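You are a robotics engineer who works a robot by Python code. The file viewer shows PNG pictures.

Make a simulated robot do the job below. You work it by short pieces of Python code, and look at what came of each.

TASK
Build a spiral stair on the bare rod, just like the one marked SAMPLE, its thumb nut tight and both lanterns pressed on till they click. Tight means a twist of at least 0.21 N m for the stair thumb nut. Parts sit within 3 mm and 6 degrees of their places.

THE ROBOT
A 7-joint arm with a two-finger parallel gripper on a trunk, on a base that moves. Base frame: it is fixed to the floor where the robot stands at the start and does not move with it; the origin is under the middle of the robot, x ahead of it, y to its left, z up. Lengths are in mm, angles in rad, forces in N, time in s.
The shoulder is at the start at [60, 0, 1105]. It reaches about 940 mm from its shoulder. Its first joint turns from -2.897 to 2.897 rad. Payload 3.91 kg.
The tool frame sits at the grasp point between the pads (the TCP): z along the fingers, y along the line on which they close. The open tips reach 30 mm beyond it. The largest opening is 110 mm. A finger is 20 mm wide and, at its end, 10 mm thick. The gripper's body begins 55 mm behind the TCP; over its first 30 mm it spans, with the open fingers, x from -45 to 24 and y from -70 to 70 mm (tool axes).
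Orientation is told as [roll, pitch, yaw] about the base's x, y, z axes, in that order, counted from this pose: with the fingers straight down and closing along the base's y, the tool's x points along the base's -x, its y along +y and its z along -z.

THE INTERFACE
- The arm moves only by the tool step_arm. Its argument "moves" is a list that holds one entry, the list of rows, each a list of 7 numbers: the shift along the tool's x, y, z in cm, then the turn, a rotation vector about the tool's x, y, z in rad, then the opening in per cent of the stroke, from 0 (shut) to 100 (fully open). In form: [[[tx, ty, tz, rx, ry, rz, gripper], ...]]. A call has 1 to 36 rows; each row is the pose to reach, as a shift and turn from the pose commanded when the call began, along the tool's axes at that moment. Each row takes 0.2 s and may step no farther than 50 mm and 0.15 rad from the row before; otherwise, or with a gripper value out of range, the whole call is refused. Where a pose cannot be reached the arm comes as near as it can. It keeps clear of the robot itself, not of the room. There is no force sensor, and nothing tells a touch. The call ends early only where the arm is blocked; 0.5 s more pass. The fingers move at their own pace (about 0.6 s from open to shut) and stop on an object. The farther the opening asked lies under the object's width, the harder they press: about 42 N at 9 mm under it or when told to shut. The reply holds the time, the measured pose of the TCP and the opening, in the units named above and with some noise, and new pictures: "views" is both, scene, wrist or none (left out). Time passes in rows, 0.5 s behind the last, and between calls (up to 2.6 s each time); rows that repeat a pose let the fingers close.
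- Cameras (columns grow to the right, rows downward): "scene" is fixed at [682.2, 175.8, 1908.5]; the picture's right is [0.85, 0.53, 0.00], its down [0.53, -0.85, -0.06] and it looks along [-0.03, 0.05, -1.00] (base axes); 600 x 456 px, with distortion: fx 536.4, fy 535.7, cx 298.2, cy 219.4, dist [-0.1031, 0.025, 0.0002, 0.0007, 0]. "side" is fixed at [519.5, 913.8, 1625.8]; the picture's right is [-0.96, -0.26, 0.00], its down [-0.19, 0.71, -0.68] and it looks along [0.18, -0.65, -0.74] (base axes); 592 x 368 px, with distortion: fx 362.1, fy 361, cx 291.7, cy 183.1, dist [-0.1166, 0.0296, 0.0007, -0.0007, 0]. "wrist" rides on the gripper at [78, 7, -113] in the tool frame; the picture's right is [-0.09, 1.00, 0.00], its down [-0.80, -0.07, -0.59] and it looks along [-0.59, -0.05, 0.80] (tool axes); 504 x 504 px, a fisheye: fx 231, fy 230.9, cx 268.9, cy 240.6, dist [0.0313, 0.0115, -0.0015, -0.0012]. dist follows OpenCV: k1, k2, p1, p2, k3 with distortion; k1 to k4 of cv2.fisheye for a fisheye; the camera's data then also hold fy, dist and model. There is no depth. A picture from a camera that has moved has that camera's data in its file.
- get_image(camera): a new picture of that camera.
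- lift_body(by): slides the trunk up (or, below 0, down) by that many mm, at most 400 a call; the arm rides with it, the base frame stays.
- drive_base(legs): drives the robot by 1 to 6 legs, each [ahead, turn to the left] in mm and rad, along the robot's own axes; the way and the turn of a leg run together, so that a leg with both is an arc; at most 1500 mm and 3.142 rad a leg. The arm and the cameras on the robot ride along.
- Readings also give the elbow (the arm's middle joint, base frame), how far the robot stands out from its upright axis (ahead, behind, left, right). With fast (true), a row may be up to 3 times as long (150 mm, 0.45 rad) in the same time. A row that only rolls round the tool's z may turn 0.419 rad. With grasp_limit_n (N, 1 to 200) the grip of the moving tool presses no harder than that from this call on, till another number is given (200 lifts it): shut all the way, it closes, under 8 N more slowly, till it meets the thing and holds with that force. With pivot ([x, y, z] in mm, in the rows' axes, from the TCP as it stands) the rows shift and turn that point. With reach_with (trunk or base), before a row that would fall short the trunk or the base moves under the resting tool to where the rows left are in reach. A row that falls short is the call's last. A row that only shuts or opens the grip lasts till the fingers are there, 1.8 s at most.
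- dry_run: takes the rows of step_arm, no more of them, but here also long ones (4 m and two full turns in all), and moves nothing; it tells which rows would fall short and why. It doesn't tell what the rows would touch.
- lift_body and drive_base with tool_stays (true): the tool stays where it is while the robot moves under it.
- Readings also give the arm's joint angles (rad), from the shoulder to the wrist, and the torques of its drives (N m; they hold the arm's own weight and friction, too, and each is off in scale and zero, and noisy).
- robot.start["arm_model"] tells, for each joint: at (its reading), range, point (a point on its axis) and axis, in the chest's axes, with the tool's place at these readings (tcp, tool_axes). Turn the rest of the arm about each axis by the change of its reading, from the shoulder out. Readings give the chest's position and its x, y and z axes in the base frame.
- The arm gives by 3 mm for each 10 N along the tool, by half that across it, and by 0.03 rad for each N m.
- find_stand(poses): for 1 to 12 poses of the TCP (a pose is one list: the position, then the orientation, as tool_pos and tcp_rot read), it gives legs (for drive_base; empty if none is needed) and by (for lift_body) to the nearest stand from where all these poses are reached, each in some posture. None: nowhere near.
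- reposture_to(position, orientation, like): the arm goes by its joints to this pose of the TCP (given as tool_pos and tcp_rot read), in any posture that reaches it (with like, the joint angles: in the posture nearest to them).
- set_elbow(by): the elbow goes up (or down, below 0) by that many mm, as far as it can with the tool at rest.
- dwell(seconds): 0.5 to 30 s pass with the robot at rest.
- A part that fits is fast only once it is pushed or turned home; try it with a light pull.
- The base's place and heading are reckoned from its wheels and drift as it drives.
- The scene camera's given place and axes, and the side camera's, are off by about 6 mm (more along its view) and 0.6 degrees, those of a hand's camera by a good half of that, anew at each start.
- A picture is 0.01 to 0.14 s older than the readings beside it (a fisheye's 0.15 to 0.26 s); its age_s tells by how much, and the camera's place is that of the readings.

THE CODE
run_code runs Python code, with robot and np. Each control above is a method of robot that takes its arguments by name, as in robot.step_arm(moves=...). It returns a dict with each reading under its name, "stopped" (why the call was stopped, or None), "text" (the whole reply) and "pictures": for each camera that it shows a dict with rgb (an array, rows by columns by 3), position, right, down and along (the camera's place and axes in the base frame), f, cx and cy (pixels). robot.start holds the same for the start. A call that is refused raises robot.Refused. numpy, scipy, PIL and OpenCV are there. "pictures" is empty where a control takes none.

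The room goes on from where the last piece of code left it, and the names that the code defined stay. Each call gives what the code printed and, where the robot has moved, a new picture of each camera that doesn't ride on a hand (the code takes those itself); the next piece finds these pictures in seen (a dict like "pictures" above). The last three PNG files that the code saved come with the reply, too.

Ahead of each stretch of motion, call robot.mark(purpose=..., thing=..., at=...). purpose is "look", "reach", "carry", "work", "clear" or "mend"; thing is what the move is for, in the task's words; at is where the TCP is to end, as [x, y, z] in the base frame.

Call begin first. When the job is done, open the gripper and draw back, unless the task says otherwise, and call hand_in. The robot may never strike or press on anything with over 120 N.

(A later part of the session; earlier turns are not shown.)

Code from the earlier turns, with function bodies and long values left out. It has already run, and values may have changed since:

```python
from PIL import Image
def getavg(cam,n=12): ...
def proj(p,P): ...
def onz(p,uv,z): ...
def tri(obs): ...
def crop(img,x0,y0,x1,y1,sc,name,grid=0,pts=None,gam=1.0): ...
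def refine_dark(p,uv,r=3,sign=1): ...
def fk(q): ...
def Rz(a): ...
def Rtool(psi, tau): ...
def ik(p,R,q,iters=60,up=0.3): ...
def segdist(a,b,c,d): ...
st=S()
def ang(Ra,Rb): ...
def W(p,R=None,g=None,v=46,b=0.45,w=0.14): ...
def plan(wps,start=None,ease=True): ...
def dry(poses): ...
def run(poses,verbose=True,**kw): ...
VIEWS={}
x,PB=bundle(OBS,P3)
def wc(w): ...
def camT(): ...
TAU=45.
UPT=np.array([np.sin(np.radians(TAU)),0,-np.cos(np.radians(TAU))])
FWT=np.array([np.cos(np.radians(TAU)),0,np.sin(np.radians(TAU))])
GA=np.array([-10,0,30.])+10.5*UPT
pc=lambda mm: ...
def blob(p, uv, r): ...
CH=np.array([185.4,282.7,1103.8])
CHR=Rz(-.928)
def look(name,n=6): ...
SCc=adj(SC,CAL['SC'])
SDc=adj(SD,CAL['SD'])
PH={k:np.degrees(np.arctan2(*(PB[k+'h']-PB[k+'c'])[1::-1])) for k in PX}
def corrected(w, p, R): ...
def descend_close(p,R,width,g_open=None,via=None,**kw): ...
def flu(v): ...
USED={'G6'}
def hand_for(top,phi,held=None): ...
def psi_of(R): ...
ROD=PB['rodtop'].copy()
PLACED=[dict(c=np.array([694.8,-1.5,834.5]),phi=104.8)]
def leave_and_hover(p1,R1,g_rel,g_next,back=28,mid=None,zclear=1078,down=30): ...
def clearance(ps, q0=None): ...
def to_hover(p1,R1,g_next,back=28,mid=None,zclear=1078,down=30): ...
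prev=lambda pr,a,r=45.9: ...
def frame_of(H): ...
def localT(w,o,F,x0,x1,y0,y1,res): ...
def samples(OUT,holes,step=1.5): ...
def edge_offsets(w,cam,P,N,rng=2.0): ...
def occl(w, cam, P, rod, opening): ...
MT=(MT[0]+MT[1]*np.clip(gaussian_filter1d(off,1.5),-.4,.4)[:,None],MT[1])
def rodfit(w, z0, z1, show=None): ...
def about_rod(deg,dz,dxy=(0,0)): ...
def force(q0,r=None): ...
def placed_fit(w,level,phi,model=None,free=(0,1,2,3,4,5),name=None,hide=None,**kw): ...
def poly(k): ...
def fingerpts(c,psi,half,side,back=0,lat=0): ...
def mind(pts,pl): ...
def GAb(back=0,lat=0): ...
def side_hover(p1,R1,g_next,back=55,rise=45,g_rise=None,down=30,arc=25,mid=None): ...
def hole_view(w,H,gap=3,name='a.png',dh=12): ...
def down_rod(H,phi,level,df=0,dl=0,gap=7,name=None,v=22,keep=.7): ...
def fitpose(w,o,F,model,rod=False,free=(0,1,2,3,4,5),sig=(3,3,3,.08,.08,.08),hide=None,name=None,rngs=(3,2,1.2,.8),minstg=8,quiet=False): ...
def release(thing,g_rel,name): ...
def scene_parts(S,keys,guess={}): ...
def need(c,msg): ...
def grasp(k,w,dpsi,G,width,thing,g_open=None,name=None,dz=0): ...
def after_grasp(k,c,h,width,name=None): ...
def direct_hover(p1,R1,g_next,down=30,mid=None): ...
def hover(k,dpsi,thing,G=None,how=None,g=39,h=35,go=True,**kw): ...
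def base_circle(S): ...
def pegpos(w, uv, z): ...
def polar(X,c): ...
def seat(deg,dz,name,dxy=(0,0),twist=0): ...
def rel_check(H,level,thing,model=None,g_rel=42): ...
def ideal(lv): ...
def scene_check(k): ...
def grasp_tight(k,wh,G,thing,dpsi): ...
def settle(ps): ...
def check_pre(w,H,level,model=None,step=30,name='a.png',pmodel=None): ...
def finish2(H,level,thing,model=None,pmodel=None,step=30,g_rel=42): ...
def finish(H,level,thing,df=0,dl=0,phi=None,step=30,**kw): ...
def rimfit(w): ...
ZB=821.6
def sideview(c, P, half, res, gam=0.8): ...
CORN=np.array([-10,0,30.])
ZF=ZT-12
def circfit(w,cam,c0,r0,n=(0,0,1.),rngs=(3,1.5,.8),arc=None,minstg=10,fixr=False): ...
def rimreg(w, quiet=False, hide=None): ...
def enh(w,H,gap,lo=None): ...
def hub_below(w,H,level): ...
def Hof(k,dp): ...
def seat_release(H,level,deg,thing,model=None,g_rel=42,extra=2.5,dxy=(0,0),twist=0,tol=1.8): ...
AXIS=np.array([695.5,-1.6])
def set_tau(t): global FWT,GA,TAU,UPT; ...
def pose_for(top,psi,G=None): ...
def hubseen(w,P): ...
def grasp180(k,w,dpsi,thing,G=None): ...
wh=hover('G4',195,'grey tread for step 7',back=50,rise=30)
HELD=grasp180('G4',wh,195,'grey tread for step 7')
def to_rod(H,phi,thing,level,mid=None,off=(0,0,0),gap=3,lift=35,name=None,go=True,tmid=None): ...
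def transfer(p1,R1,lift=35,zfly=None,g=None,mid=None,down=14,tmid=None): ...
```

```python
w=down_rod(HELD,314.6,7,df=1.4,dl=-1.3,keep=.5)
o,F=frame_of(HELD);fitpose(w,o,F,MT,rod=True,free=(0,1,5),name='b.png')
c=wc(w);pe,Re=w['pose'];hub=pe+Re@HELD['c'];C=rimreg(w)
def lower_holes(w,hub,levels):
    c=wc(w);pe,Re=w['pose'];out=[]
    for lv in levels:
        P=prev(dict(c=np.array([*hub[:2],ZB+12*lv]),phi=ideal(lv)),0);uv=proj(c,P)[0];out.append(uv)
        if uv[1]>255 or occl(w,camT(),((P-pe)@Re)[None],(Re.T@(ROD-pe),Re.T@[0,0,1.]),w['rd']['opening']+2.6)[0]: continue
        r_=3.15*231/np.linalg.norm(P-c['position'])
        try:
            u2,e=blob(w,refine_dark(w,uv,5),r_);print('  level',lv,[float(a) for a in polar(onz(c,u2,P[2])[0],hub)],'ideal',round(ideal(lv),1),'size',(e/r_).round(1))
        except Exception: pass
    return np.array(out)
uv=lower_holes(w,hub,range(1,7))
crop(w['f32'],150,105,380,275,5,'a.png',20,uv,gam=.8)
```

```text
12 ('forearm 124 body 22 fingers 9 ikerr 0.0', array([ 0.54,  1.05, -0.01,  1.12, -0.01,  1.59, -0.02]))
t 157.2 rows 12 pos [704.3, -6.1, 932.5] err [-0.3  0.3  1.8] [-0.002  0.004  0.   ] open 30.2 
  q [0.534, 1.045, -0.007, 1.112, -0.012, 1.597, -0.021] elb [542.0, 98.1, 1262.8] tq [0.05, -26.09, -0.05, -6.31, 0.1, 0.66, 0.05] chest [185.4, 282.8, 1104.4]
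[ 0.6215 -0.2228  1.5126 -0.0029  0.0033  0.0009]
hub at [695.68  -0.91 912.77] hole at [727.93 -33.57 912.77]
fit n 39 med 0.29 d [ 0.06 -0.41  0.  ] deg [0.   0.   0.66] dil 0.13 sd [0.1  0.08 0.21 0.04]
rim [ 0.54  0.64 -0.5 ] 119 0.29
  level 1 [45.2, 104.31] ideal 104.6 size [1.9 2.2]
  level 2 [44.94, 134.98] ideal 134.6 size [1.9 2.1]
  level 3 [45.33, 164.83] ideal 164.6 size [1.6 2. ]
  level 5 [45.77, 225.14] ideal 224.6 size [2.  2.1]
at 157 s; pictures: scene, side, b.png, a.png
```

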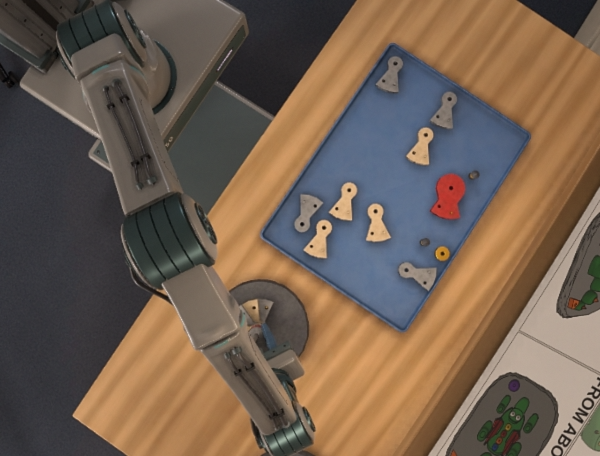

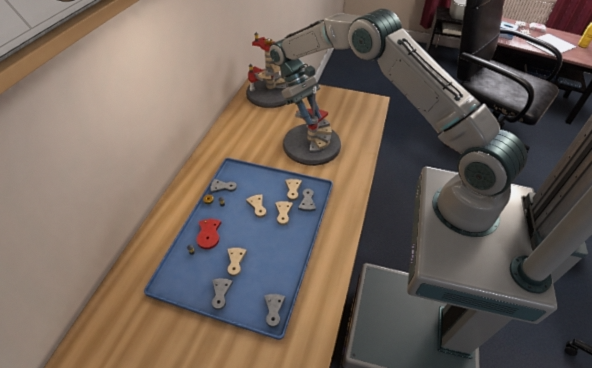

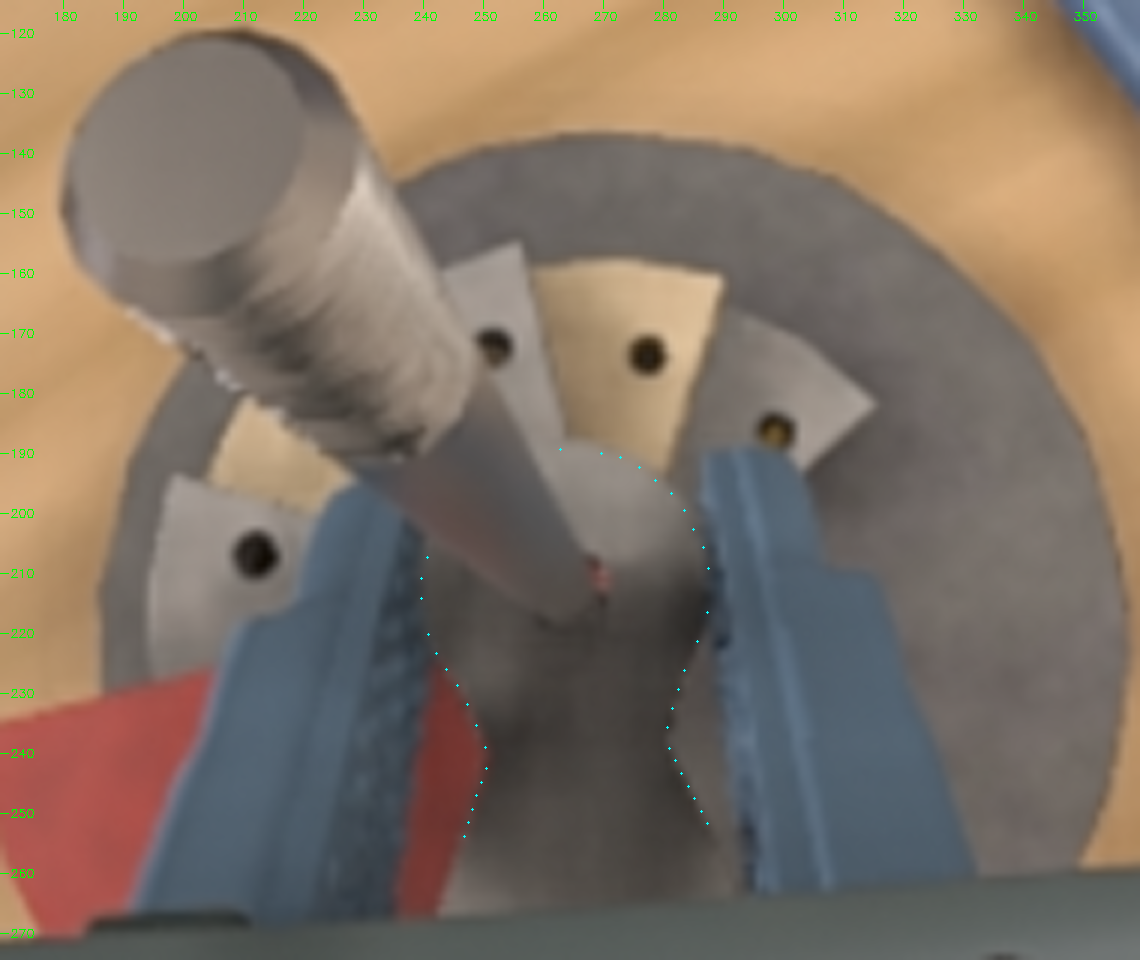

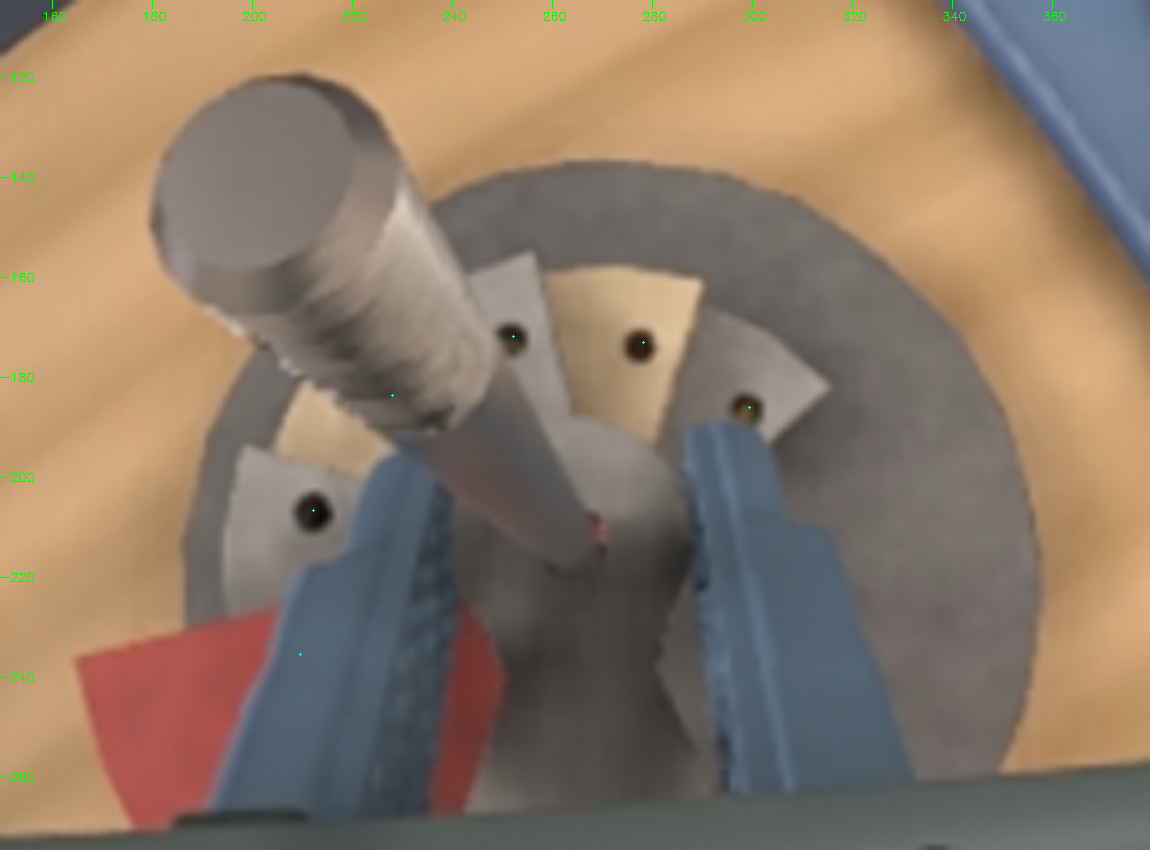

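```python
o,F=frame_of(HELD);pts=proj(camT(),MT[0]@F.T+o)
Image.fromarray(np.hstack([crop(VIEWS[n]['f32'],232,180,298,270,8,None,10,pts,gam=.6) for n in('gG4','rG4','dG4')])).save('a.png')
print(force(np.array(VIEWS['rG4']['rd']['joint torques'])))
```

```text
[-0.07477641 -0.31235035  0.73260491]
at 157 s; pictures: a.png
```

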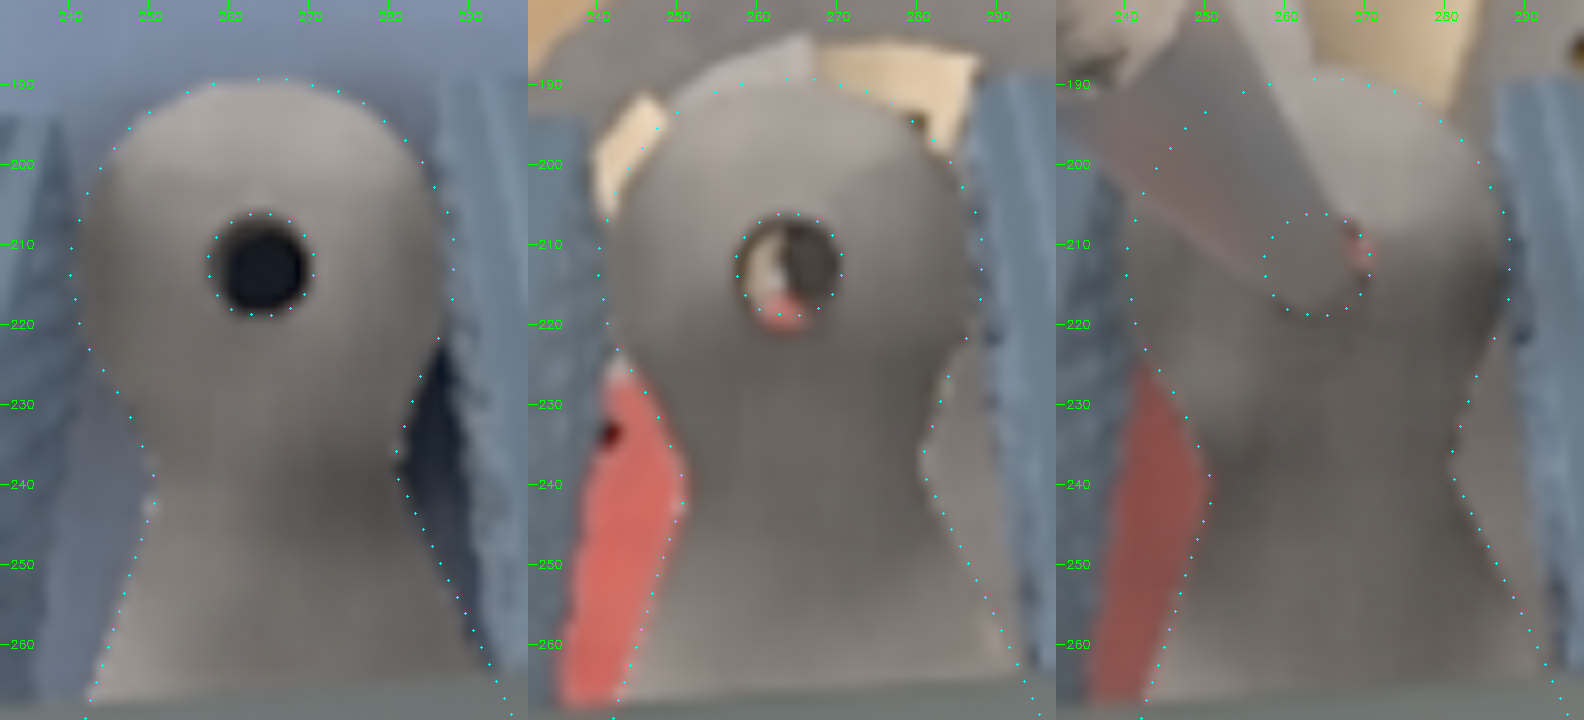

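```python
zt=ZB+84;dz=zt-(st.p+st.R@HELD['c'])[2]-2.8
ws=seat(0,dz,'sG4');pe,Re=ws['pose'];print('top z',(pe+Re@HELD['c']).round(2),zt);rimreg(ws)
Image.fromarray(np.hstack([crop(VIEWS[n]['f32'],232,180,298,270,8,None,10,pts,gam=.6) for n in('dG4','sG4')])).save('a.png')
```

```text
t 158.3 rows 5 pos [704.6, -6.4, 924.1] err [ 0.  -0.   2.2] [-0.001  0.003 -0.001] open 30.2 
  q [0.534, 1.058, -0.007, 1.11, -0.012, 1.585, -0.021] elb [544.4, 98.3, 1258.5] tq [0.21, -24.45, -0.25, -5.84, 0.02, 0.39, 0.05] chest [185.3, 282.9, 1104.5]
[ 0.5812 -0.4552  2.1817 -0.0019  0.0033  0.0003]
force [0.4 0.2 2.6]
top z [695.62  -1.06 904.48] 905.6
rim [0.77 0.26 1.1 ] 118 0.27
at 158 s; pictures: scene, side, a.png
```

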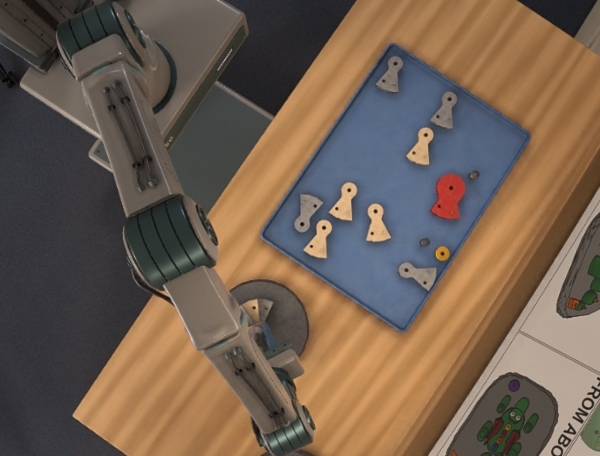

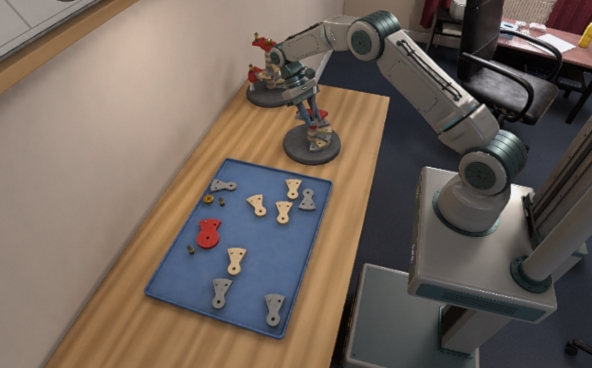

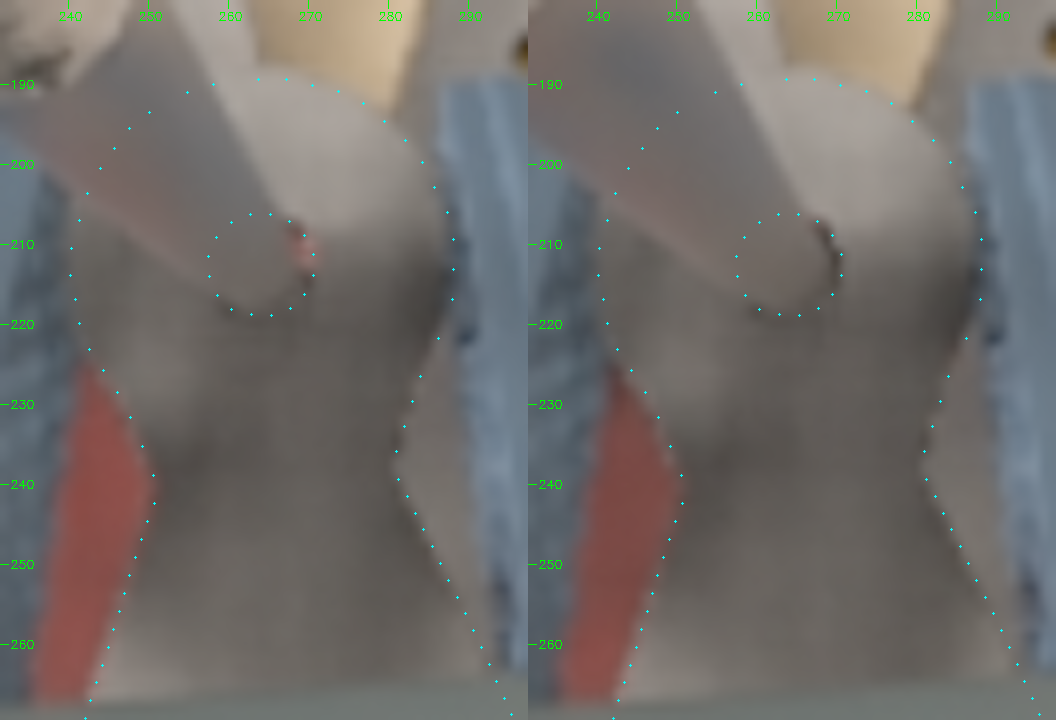

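```python
wr=release('grey tread for step 7',pc(42),'xG4');pl=placed_fit(wr,7,314.6,free=(0,1,5),name='a.png');PLACED.append(pl)
lower_holes(wr,pl['c'],range(1,7))
scene_check('T4')
wh=hover('T4',195,'tan tread for step 8',how=to_hover,back=20,zclear=1082)
HELD=grasp180('T4',wh,195,'tan tread for step 8')
S5=getavg('scene',6);D5=getavg('side',6)
a=crop(S5['f32'],205,270,315,385,7,None,10,gam=.8);b=crop(D5['f32'],280,80,350,170,9,None,10,gam=.8)
Image.fromarray(np.hstack([a[:805],b[:805]])).save('c.png')
```

```text
t 159.9 rows 6 pos [704.1, -6.8, 936.9] err [-0.5 -0.4  1. ] [-0.001  0.003 -0.001] open 42.2 
  q [0.534, 1.037, -0.007, 1.117, -0.012, 1.6, -0.023] elb [541.4, 99.7, 1265.9] tq [0.64, -26.05, -0.52, -6.08, -0.06, 0.78, 0.07] chest [185.4, 282.9, 1104.4]
fit n 34 med 0.3 d [-0.49 -0.31  0.  ] deg [ 0.    0.   -0.43] dil -0.09 sd [0.12 0.1  0.28 0.06]
placed {'c': array([694.94076808,  -1.4675167 , 905.6       ]), 'phi': np.float64(314.16772355646685)}
  level 2 [45.82, 134.3] ideal 134.6 size [2.  2.1]
  level 3 [45.83, 164.14] ideal 164.6 size [1.8 2.1]
scene T4 [0.1 0.2 0. ] 45.9 0.1
17 every row is in reach ('forearm 148 body 26 fingers 21 ikerr 0.0', array([0.13, 1.01, 0.08, 1.4 , 0.39, 1.2 , 0.59]))
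t 163.6 rows 17 pos [775.5, 316.7, 873.9] err [ 0.6 -0.   1.7] [ 0.002 -0.001  0.003] open 40.1 
  q [0.145, 1.012, 0.108, 1.396, 0.372, 1.197, 0.602] elb [583.9, 229.3, 1273.6] tq [0.48, -24.8, 0.69, -5.13, 0.33, 0.6, 0.03] chest [185.4, 283.0, 1105.0]
seen [769.62 324.71 817.36] [8.28 8.65]
fit n 65 med 0.13 d [ 0.04 -0.08  0.  ] deg [0.   0.   0.18] dil 0.03 sd [0.05 0.05 0.17 0.03]
t 165.3 rows 6 pos [775.6, 317.5, 838.5] err [0.3 1.5 2.1] [ 0.003 -0.002 -0.005] open 30.1 
  q [0.147, 1.084, 0.106, 1.372, 0.377, 1.154, 0.586] elb [598.3, 228.2, 1252.2] tq [0.08, -25.55, 1.02, -5.13, 0.37, 0.6, 0.02] chest [185.5, 283.0, 1105.0]
fit n 63 med 0.16 d [ 0.07 -0.    0.  ] deg [ 0.    0.   -0.47] dil -0.03 sd [0.04 0.03 0.16 0.03]
held [ 11.06  -0.13 -19.9 ] [-33.22  11.93 -19.9 ] moved [-0.31  0.76  0.  ] corner z 1.58
at 165 s; pictures: scene, side, a.png, b.png, c.png
```

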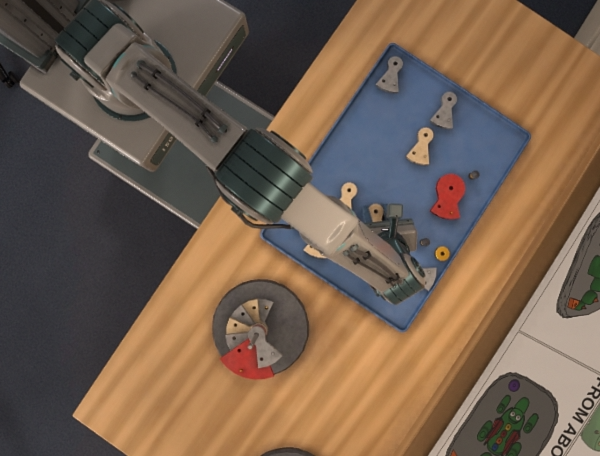

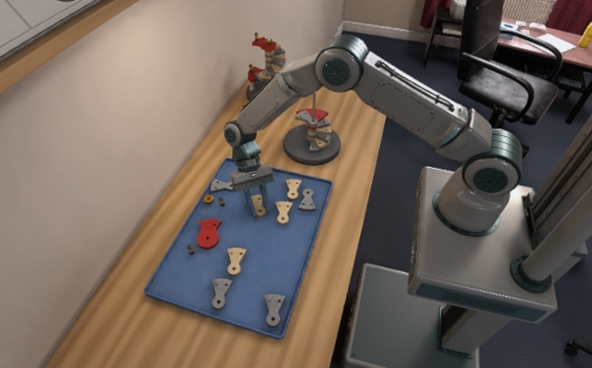

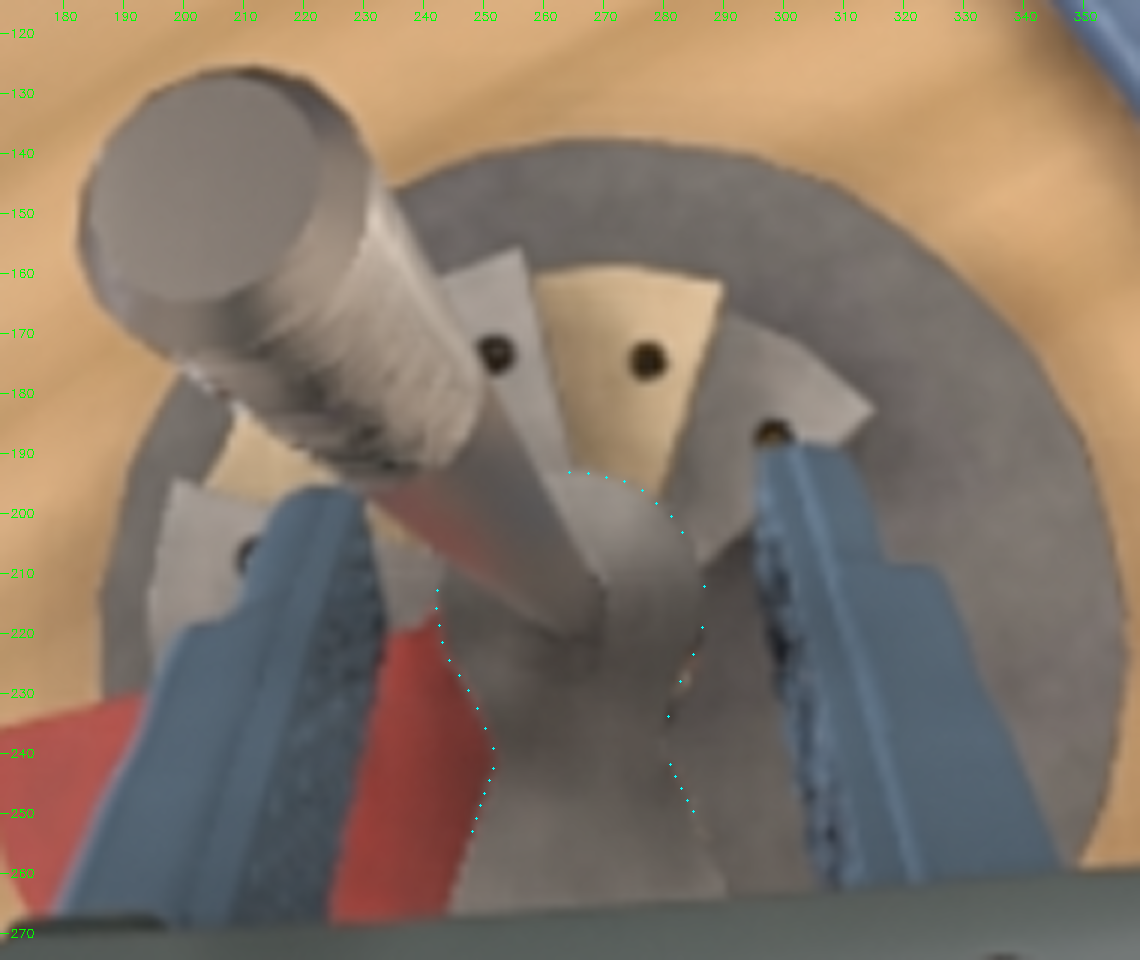

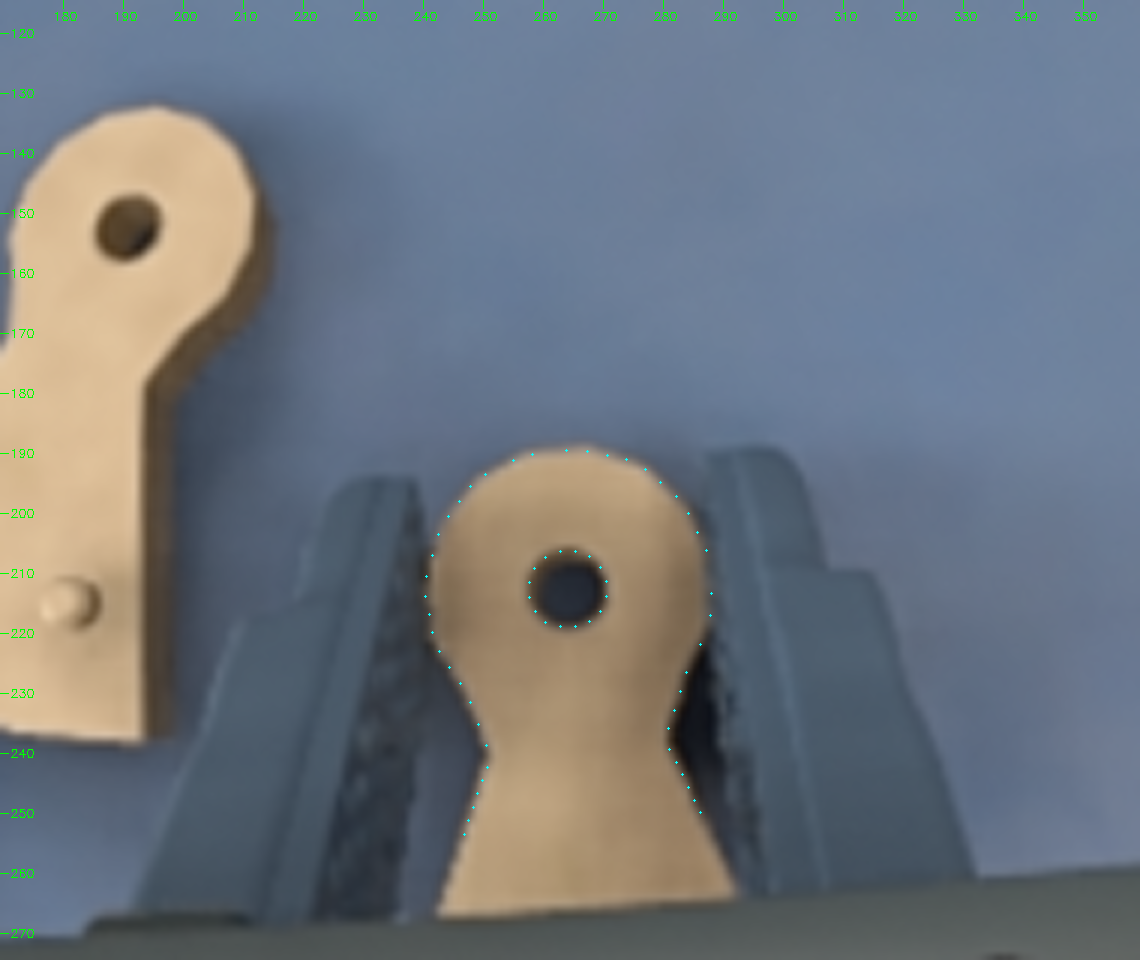

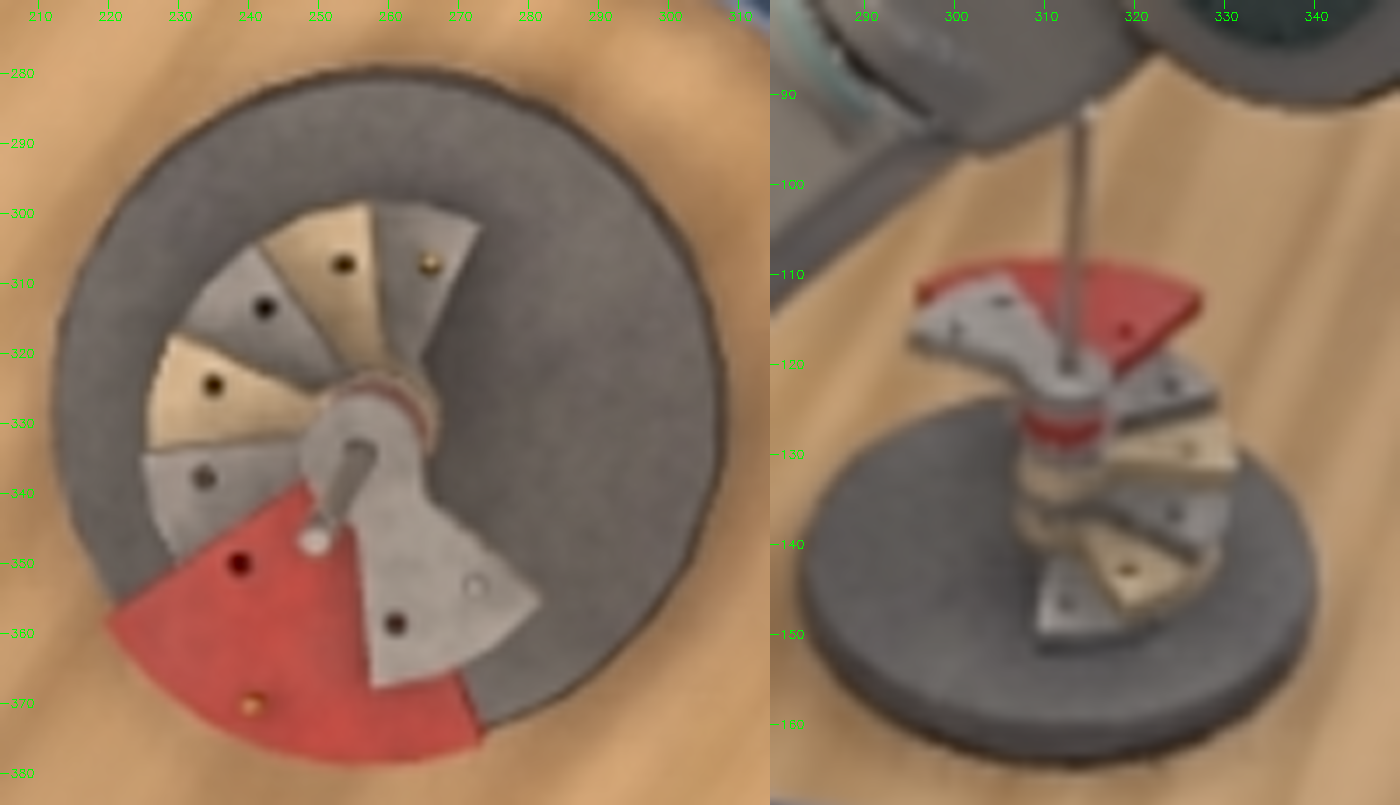

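```python
def stair_check(S,D,levels,side=()):
    X={}
    for lv in levels:
        P=prev(dict(c=np.array([*AXIS,ZB+12*lv]),phi=ideal(lv)),0);uv=refine_dark(S,proj(SCc,P)[0],3);uv=refine_dark(S,uv,3);X[lv]=onz(SCc,uv,P[2])[0]
        s_='';
        if lv in side:
            u2=refine_dark(D,proj(SDc,P)[0],2);T_,e=tri([(SCc,uv),(SDc,u2)]);s_='dz %.1f %s'%(T_[2]-P[2],e)
        print(lv,(X[lv]-P)[:2].round(1),[float(a) for a in polar(X[lv],AXIS+[0,-.8])],'ideal',round(ideal(lv),1),s_)
stair_check(S5,D5,range(2,8),side=(2,3,5,6,7))
w=to_rod(HELD,344.5,'tan tread for step 8',8)
```

```text
2 [ 0.  -0.9] [45.81, 134.69] ideal 134.6 dz 0.0 [0.31, 0.31]
3 [ 0.2 -0.6] [45.76, 164.25] ideal 164.6 dz 0.3 [0.55, 0.55]
4 [ 0.  -0.6] [45.84, 194.38] ideal 194.6 
5 [ 0.1 -0.4] [45.59, 224.35] ideal 224.6 dz -2.0 [0.56, 0.56]
6 [ 0.1 -0.4] [45.48, 254.56] ideal 254.6 dz -2.3 [0.28, 0.28]
7 [-0.7 -0.5] [45.21, 314.21] ideal 314.6 dz 0.1 [0.37, 0.37]
15 every row is in reach ('forearm 237 body 89 fingers 11 ikerr 0.0', array([ 0.39,  0.83, -0.1 ,  1.12, -0.2 ,  1.73, -0.46]))
t 168.6 rows 15 pos [706.3, -2.7, 1070.7] err [-0.3 -0.9  2. ] [ 0.002 -0.004 -0.006] open 30.1 
  q [0.469, 0.826, 0.052, 1.129, -0.283, 1.747, -0.4] elb [515.6, 142.7, 1335.2] tq [0.26, -24.85, -0.19, -6.46, -0.28, 0.61, 0.09] chest [185.4, 282.9, 1105.0]
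[-0.462  -0.6365  1.7852  0.0009 -0.0034 -0.0045]
hub at [ 695.24   -2.08 1050.25] axis by pose: fwd -0.25 left -0.48
at 169 s; pictures: scene, side, a.png
```

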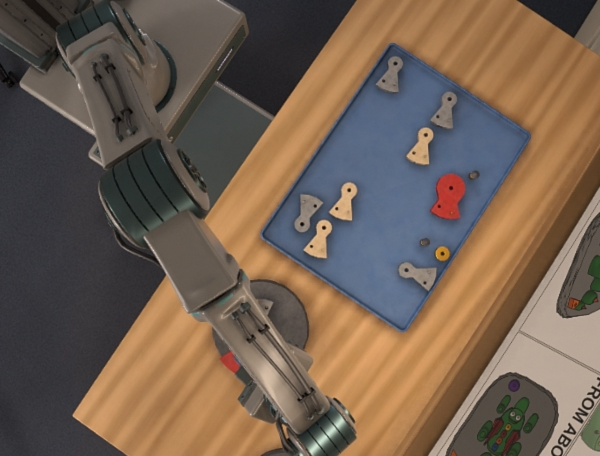

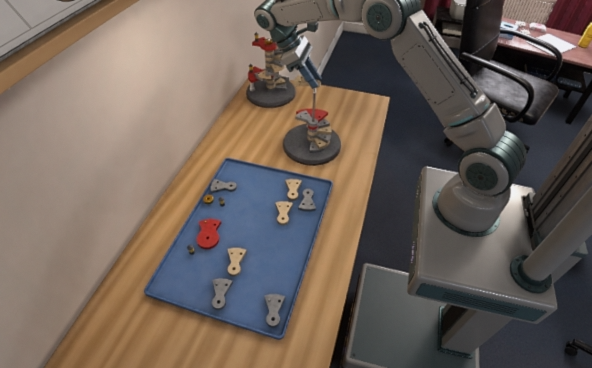

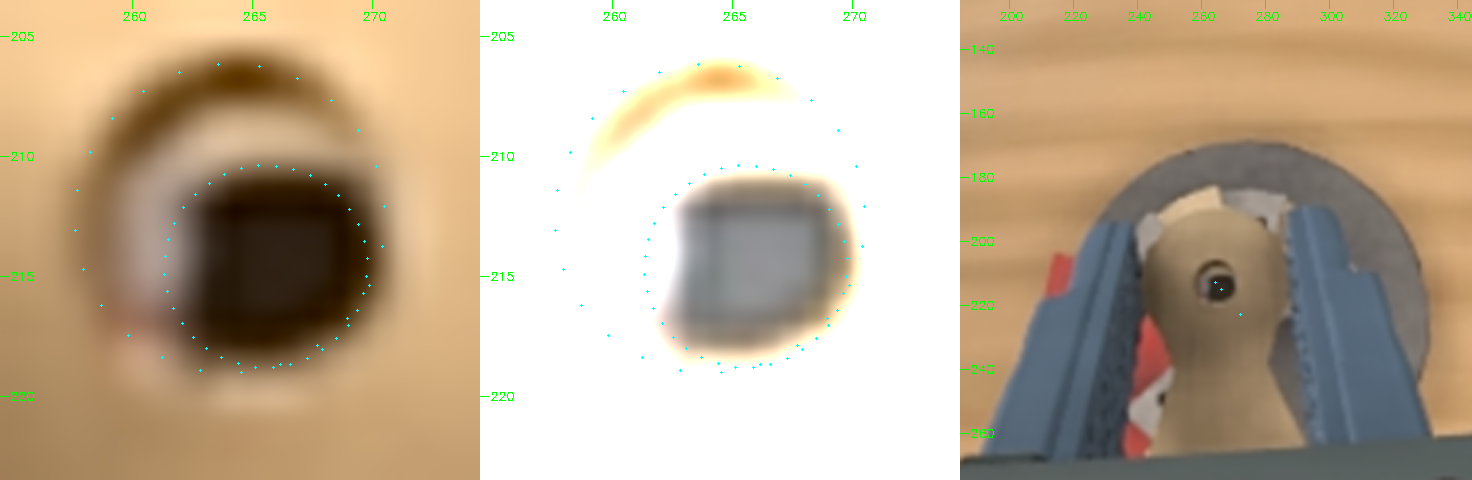

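```python
def finish180(H,level,thing,df=0,dl=0,phi=None):
    w=down_rod(H,phi or ideal(level),level,df=df,dl=dl,keep=.5)
    o,F=frame_of(H);oo,FF=fitpose(w,o,F,MT,rod=True,free=(0,1,5));pe,Re=w['pose'];lower_holes(w,pe+Re@H['c'],range(max(1,level-8),level))
    pts=proj(camT(),MT[0]@F.T+o)
    Image.fromarray(np.hstack([crop(VIEWS[n+H['k']]['f32'],232,180,298,270,8,None,10,pts,gam=.6) for n in 'gd'])).save('a.png')
    need(np.linalg.norm(oo-o)<1.0 and ang(F,FF)<.025,'moved in grip')
    zt=ZB+12*level;ws=seat(0,zt-(st.p+st.R@H['c'])[2]-3.0,'s'+H['k']);pe,Re=ws['pose'];z=(pe+Re@H['c'])[2];print('top z',round(z,2),zt)
    need(z<zt+.8,'not seated')
    wr=release(thing,pc(42),'x'+H['k']);pl=placed_fit(wr,level,ideal(level),free=(0,1,5),name='b.png');PLACED.append(pl)
finish180(HELD,8,'tan tread for step 8',dl=-.5,phi=344.5)
```

```text
11 ('forearm 142 body 23 fingers 10 ikerr 0.0', array([ 0.4 ,  0.98, -0.07,  1.2 , -0.2 ,  1.51, -0.4 ]))
t 171.1 rows 11 pos [706.2, -2.1, 945.1] err [-0.4 -0.6  1.6] [ 0.002 -0.004 -0.006] open 30.2 
  q [0.476, 0.981, 0.061, 1.208, -0.293, 1.524, -0.333] elb [542.5, 125.8, 1283.4] tq [0.15, -24.76, -0.39, -6.08, -0.33, 0.77, 0.04] chest [184.6, 283.1, 1103.9]
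[-0.5081 -0.8483  0.9094  0.002  -0.0034 -0.006 ]
hub at [695.21  -1.91 924.29] hole at [739.39 -14.38 924.38]
fit n 38 med 0.31 d [-0.25 -0.46  0.  ] deg [ 0.    0.   -0.25] dil 0.23 sd [0.13 0.11 0.24 0.05]
  level 2 [45.97, 134.7] ideal 134.6 size [2.  2.1]
  level 3 [45.84, 164.73] ideal 164.6 size [2. 2.]
  level 6 [45.98, 254.84] ideal 254.6 size [1.9 2.2]
t 172.8 rows 5 pos [706.3, -2.0, 936.0] err [-0.3 -0.5  1.5] [-0.    -0.003 -0.005] open 30.2 
  q [0.473, 0.995, 0.059, 1.204, -0.293, 1.513, -0.33] elb [545.8, 123.4, 1279.7] tq [-1.21, -24.31, 0.85, -4.89, 0.38, 0.27, 0.1] chest [184.3, 283.0, 1104.0]
[-0.1362 -0.4006  1.5771 -0.0002 -0.0023 -0.0053]
force [-1.1 -2.3  3.4]
top z 915.77 917.6
t 174.7 rows 6 pos [707.0, -1.1, 949.3] err [0.4 0.4 0.8] [-0.002 -0.003 -0.004] open 42.1 
  q [0.473, 0.974, 0.059, 1.208, -0.291, 1.529, -0.335] elb [541.1, 126.4, 1284.6] tq [0.23, -25.14, -0.09, -6.27, -0.3, 0.72, 0.06] chest [184.5, 283.0, 1103.9]
fit n 39 med 0.22 d [ 0.5  -1.22  0.  ] deg [0.   0.   0.56] dil 0.03 sd [0.09 0.07 0.21 0.04]
placed {'c': array([695.6628019 ,  -2.90537724, 917.6       ]), 'phi': np.float64(345.16379528412295)}
at 175 s; pictures: scene, side, a.png, b.png
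```

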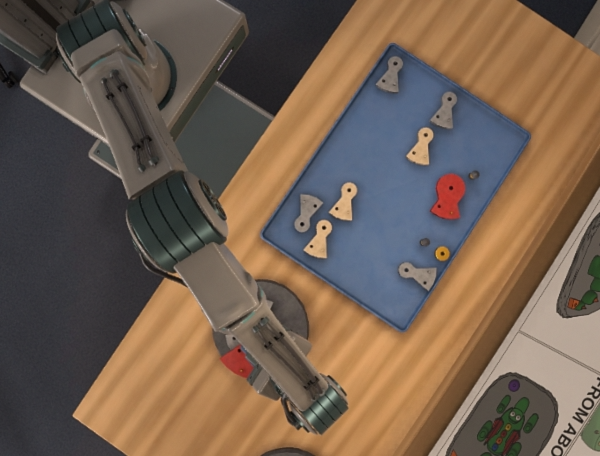

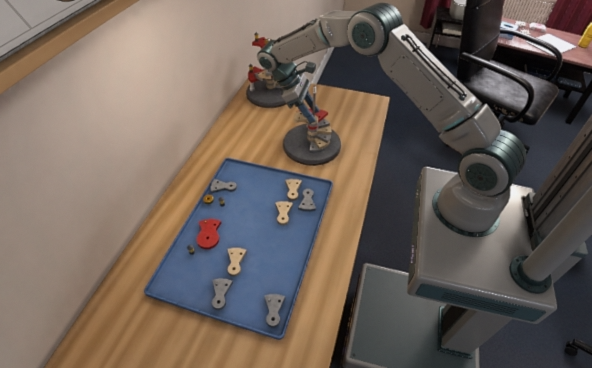

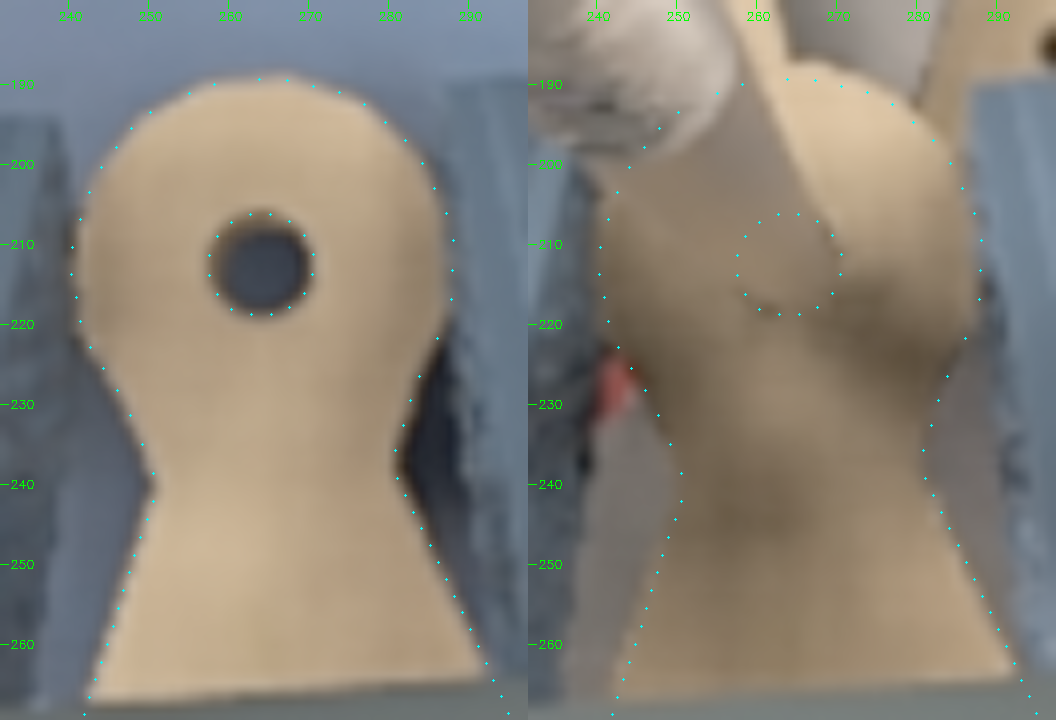

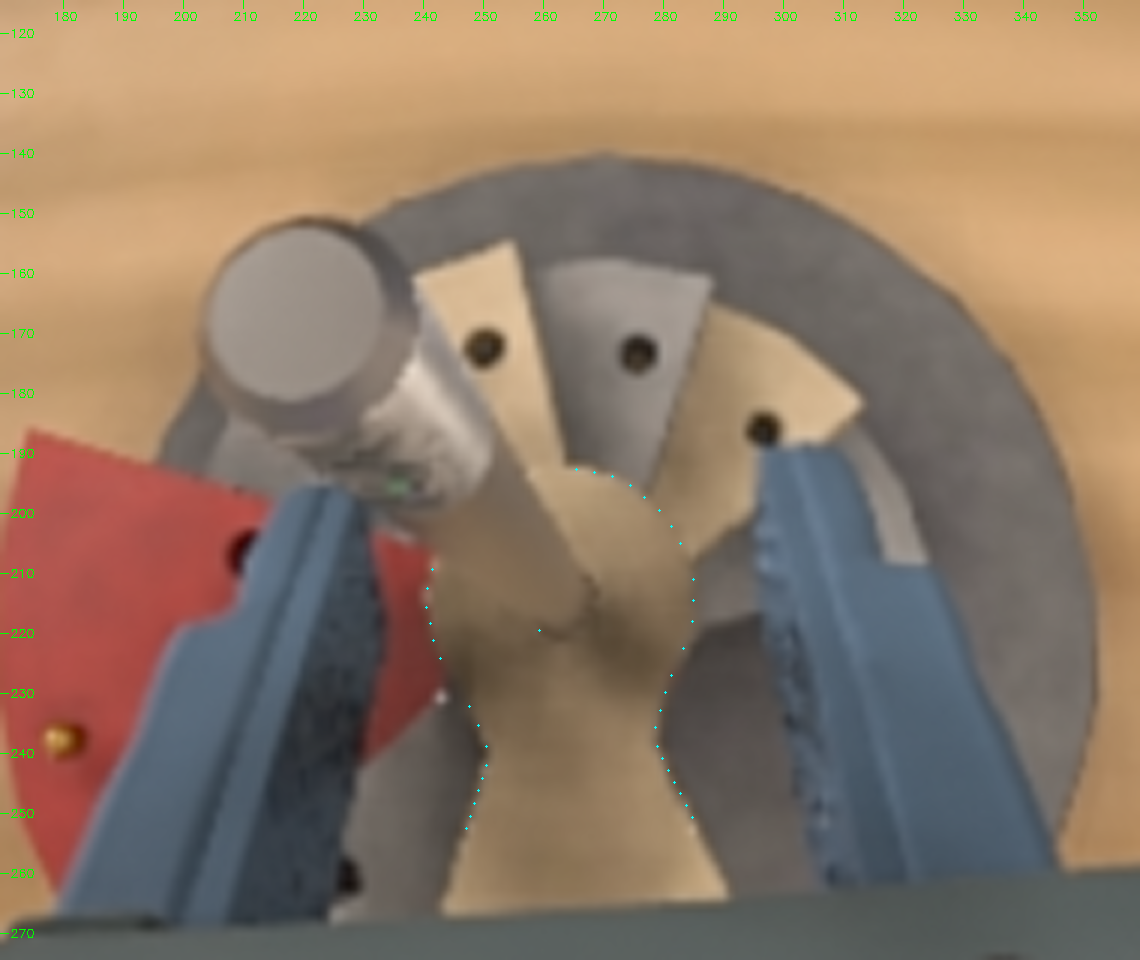

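```python
import inspect,types
names=[n for n,v in globals().items() if isinstance(v,types.FunctionType)]
from PIL import Image
S_=getavg('scene',4);D_=getavg('side',4)
Image.fromarray(np.clip(S_['f32'],0,255).astype('uint8')).resize((1200,912),Image.BICUBIC).save('a.png')
Image.fromarray(np.clip(D_['f32'],0,255).astype('uint8')).resize((1184,736),Image.BICUBIC).save('b.png')
print({k:PB[k].round(1) for k in PB if k[:2] not in USED})
print(PH)
```

```text
{'G1c': array([641.9, 613.8, 817.3]), 'G1h': array([640.3, 568.1, 817.3]), 'G3c': array([777.6, 609.2, 817.4]), 'G3h': array([775.9, 563.3, 817.4]), 'G7c': array([655.3, 222.8, 817.4]), 'G7h': array([658.1, 268.5, 817.4]), 'G8c': array([885. , 256. , 817.3]), 'G8h': array([931. , 254.1, 817.4]), 'Lc': array([856.1, 599.6, 817.3]), 'Lh': array([854.5, 553.8, 817.4]), 'Rc': array([875.9, 449.2, 817.3]), 'Rh': array([874.4, 403.3, 817.3]), 'T1c': array([774.3, 516.4, 817.4]), 'T1h': array([772.7, 470.6, 817.4]), 'T3c': array([700.1, 333.3, 817.4]), 'T3h': array([698.6, 287.4, 817.4]), 'T5c': array([696.9, 240.4, 817.3]), 'T5h': array([695.4, 194.5, 817.4]), 'rodbase': array([694.7,  -1.8, 821.7]), 'rodtop': array([ 694.6,   -1.4, 1034.1]), 'peg1': array([682.6,  42.7, 826. ]), 'peg2': array([721.7, -69.2, 823. ]), 'pillar': array([897.6, 204. , 864.8]), 'nut': array([928.8, 323.4, 819.8]), 'lant1': array([886. , 323.6, 833.8]), 'lant2': array([900.3, 495.2, 835.2]), 'Lpin': array([883.5, 530.8, 820.8]), 'Lpeg': array([894.8, 574.3, 819.4]), 'Rpin': array([901.4, 404. , 821.9])}
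{'G1': np.float64(-91.9869886247992), 'G2': np.float64(-92.0595992263253), 'G3': np.float64(-92.21822183529062), 'G4': np.float64(-16.166476429406828), 'G5': np.float64(-91.97763687030411), 'G6': np.float64(-91.91196532975711), 'G7': np.float64(86.37593336700962), 'G8': np.float64(-2.881742371735975), 'T1': np.float64(-92.20420840278871), 'T2': np.float64(-95.75517571934071), 'T3': np.float64(-91.99897453471014), 'T4': np.float64(-67.20259568743666), 'T5': np.float64(-92.00833455620115), 'T6': np.float64(157.5467701266321), 'L': np.float64(-92.12665665594662), 'R': np.float64(-91.93775272312524)}
at 175 s; pictures: a.png, b.png
```

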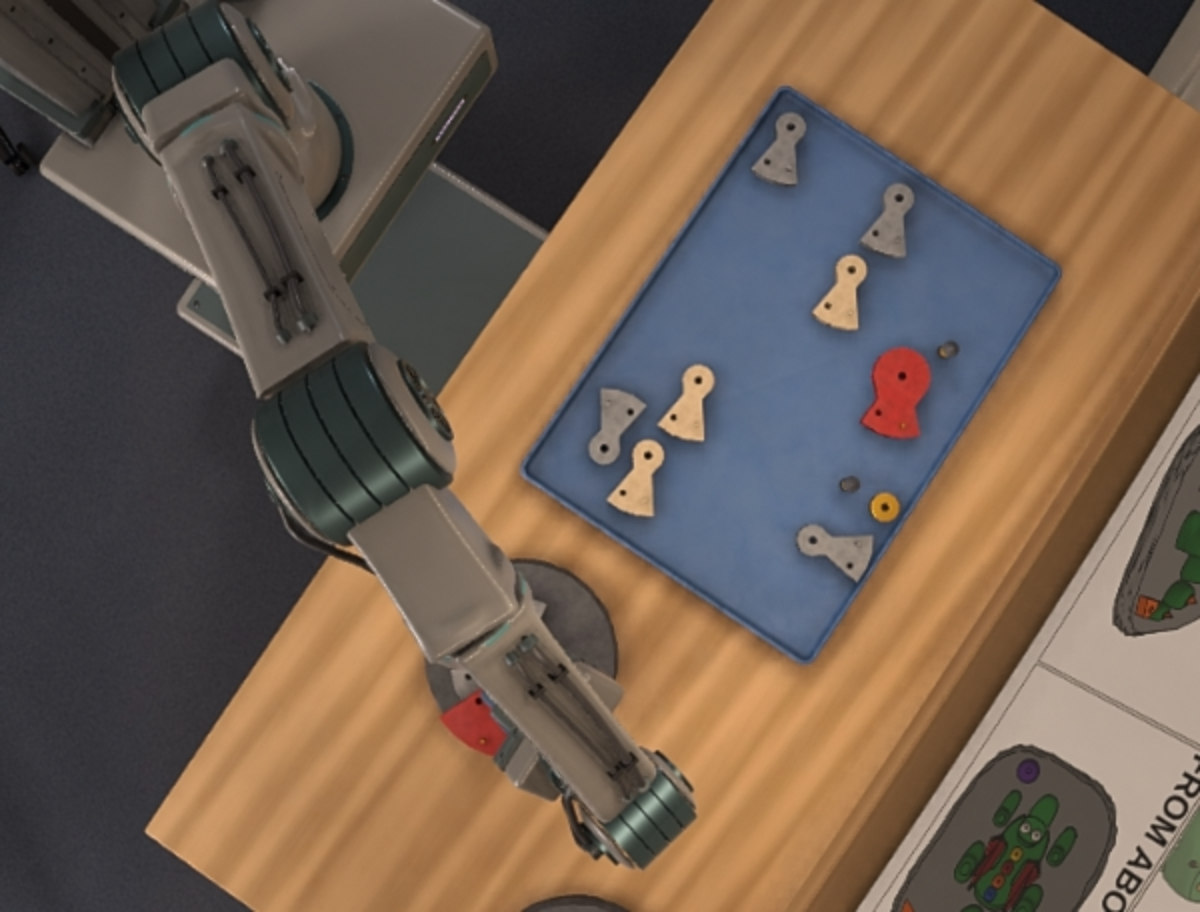

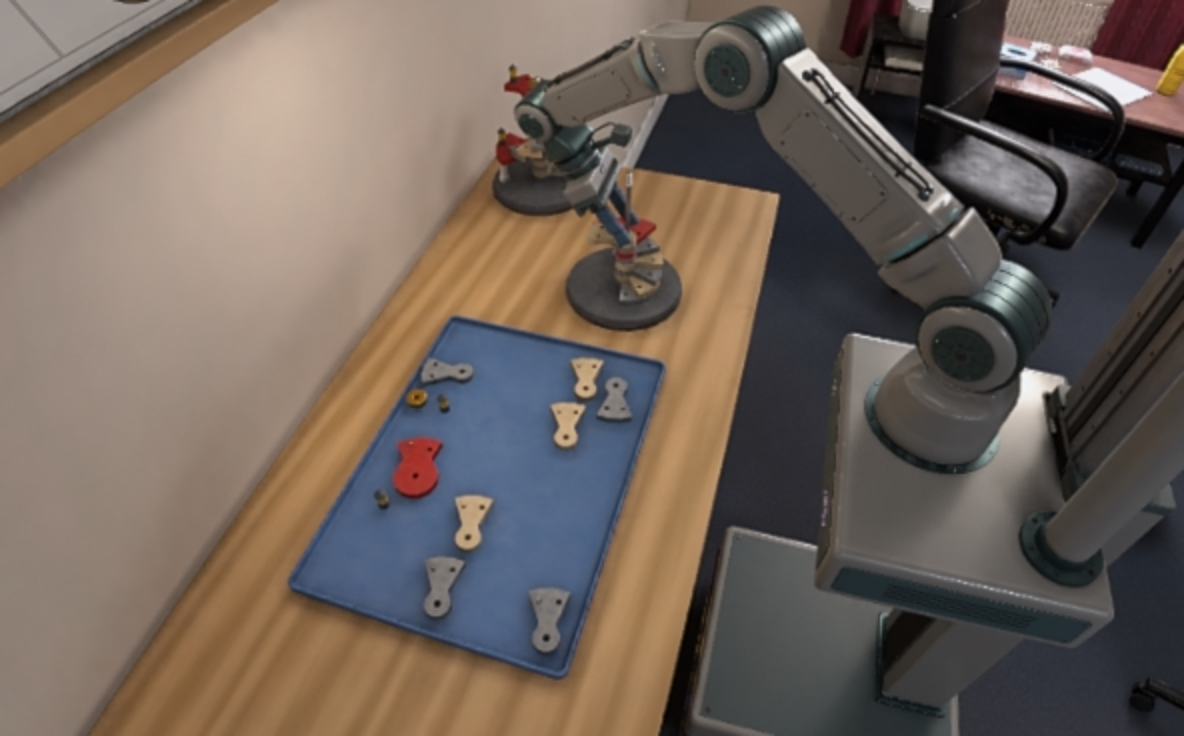

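```python
print(CORN,GA,TAU)
for k in ['G8','T3','G7','T5','G1','T1','G3','R']: scene_check(k)
```

```text
[-10.   0.  30.] [-2.88524469  0.         22.16367212] 35.0
scene G8 [0.3 0.1 0.1] 45.9 0.3
scene T3 [-0.2  0.1 -0. ] 46.0 0.2
scene G7 [-0.1  0.1 -0. ] 45.9 0.1
scene T5 [-0. -0.  0.] 45.8 0.1
scene G1 [ 0.  -0.1  0. ] 45.7 0.2
scene T1 [0.1 0.1 0. ] 45.9 0.2
scene G3 [0.2 0.2 0. ] 46.0 -0.2
scene R [0.2 0.2 0. ] 45.9 0.3
at 175 s; pictures: none, as the robot has not moved
```

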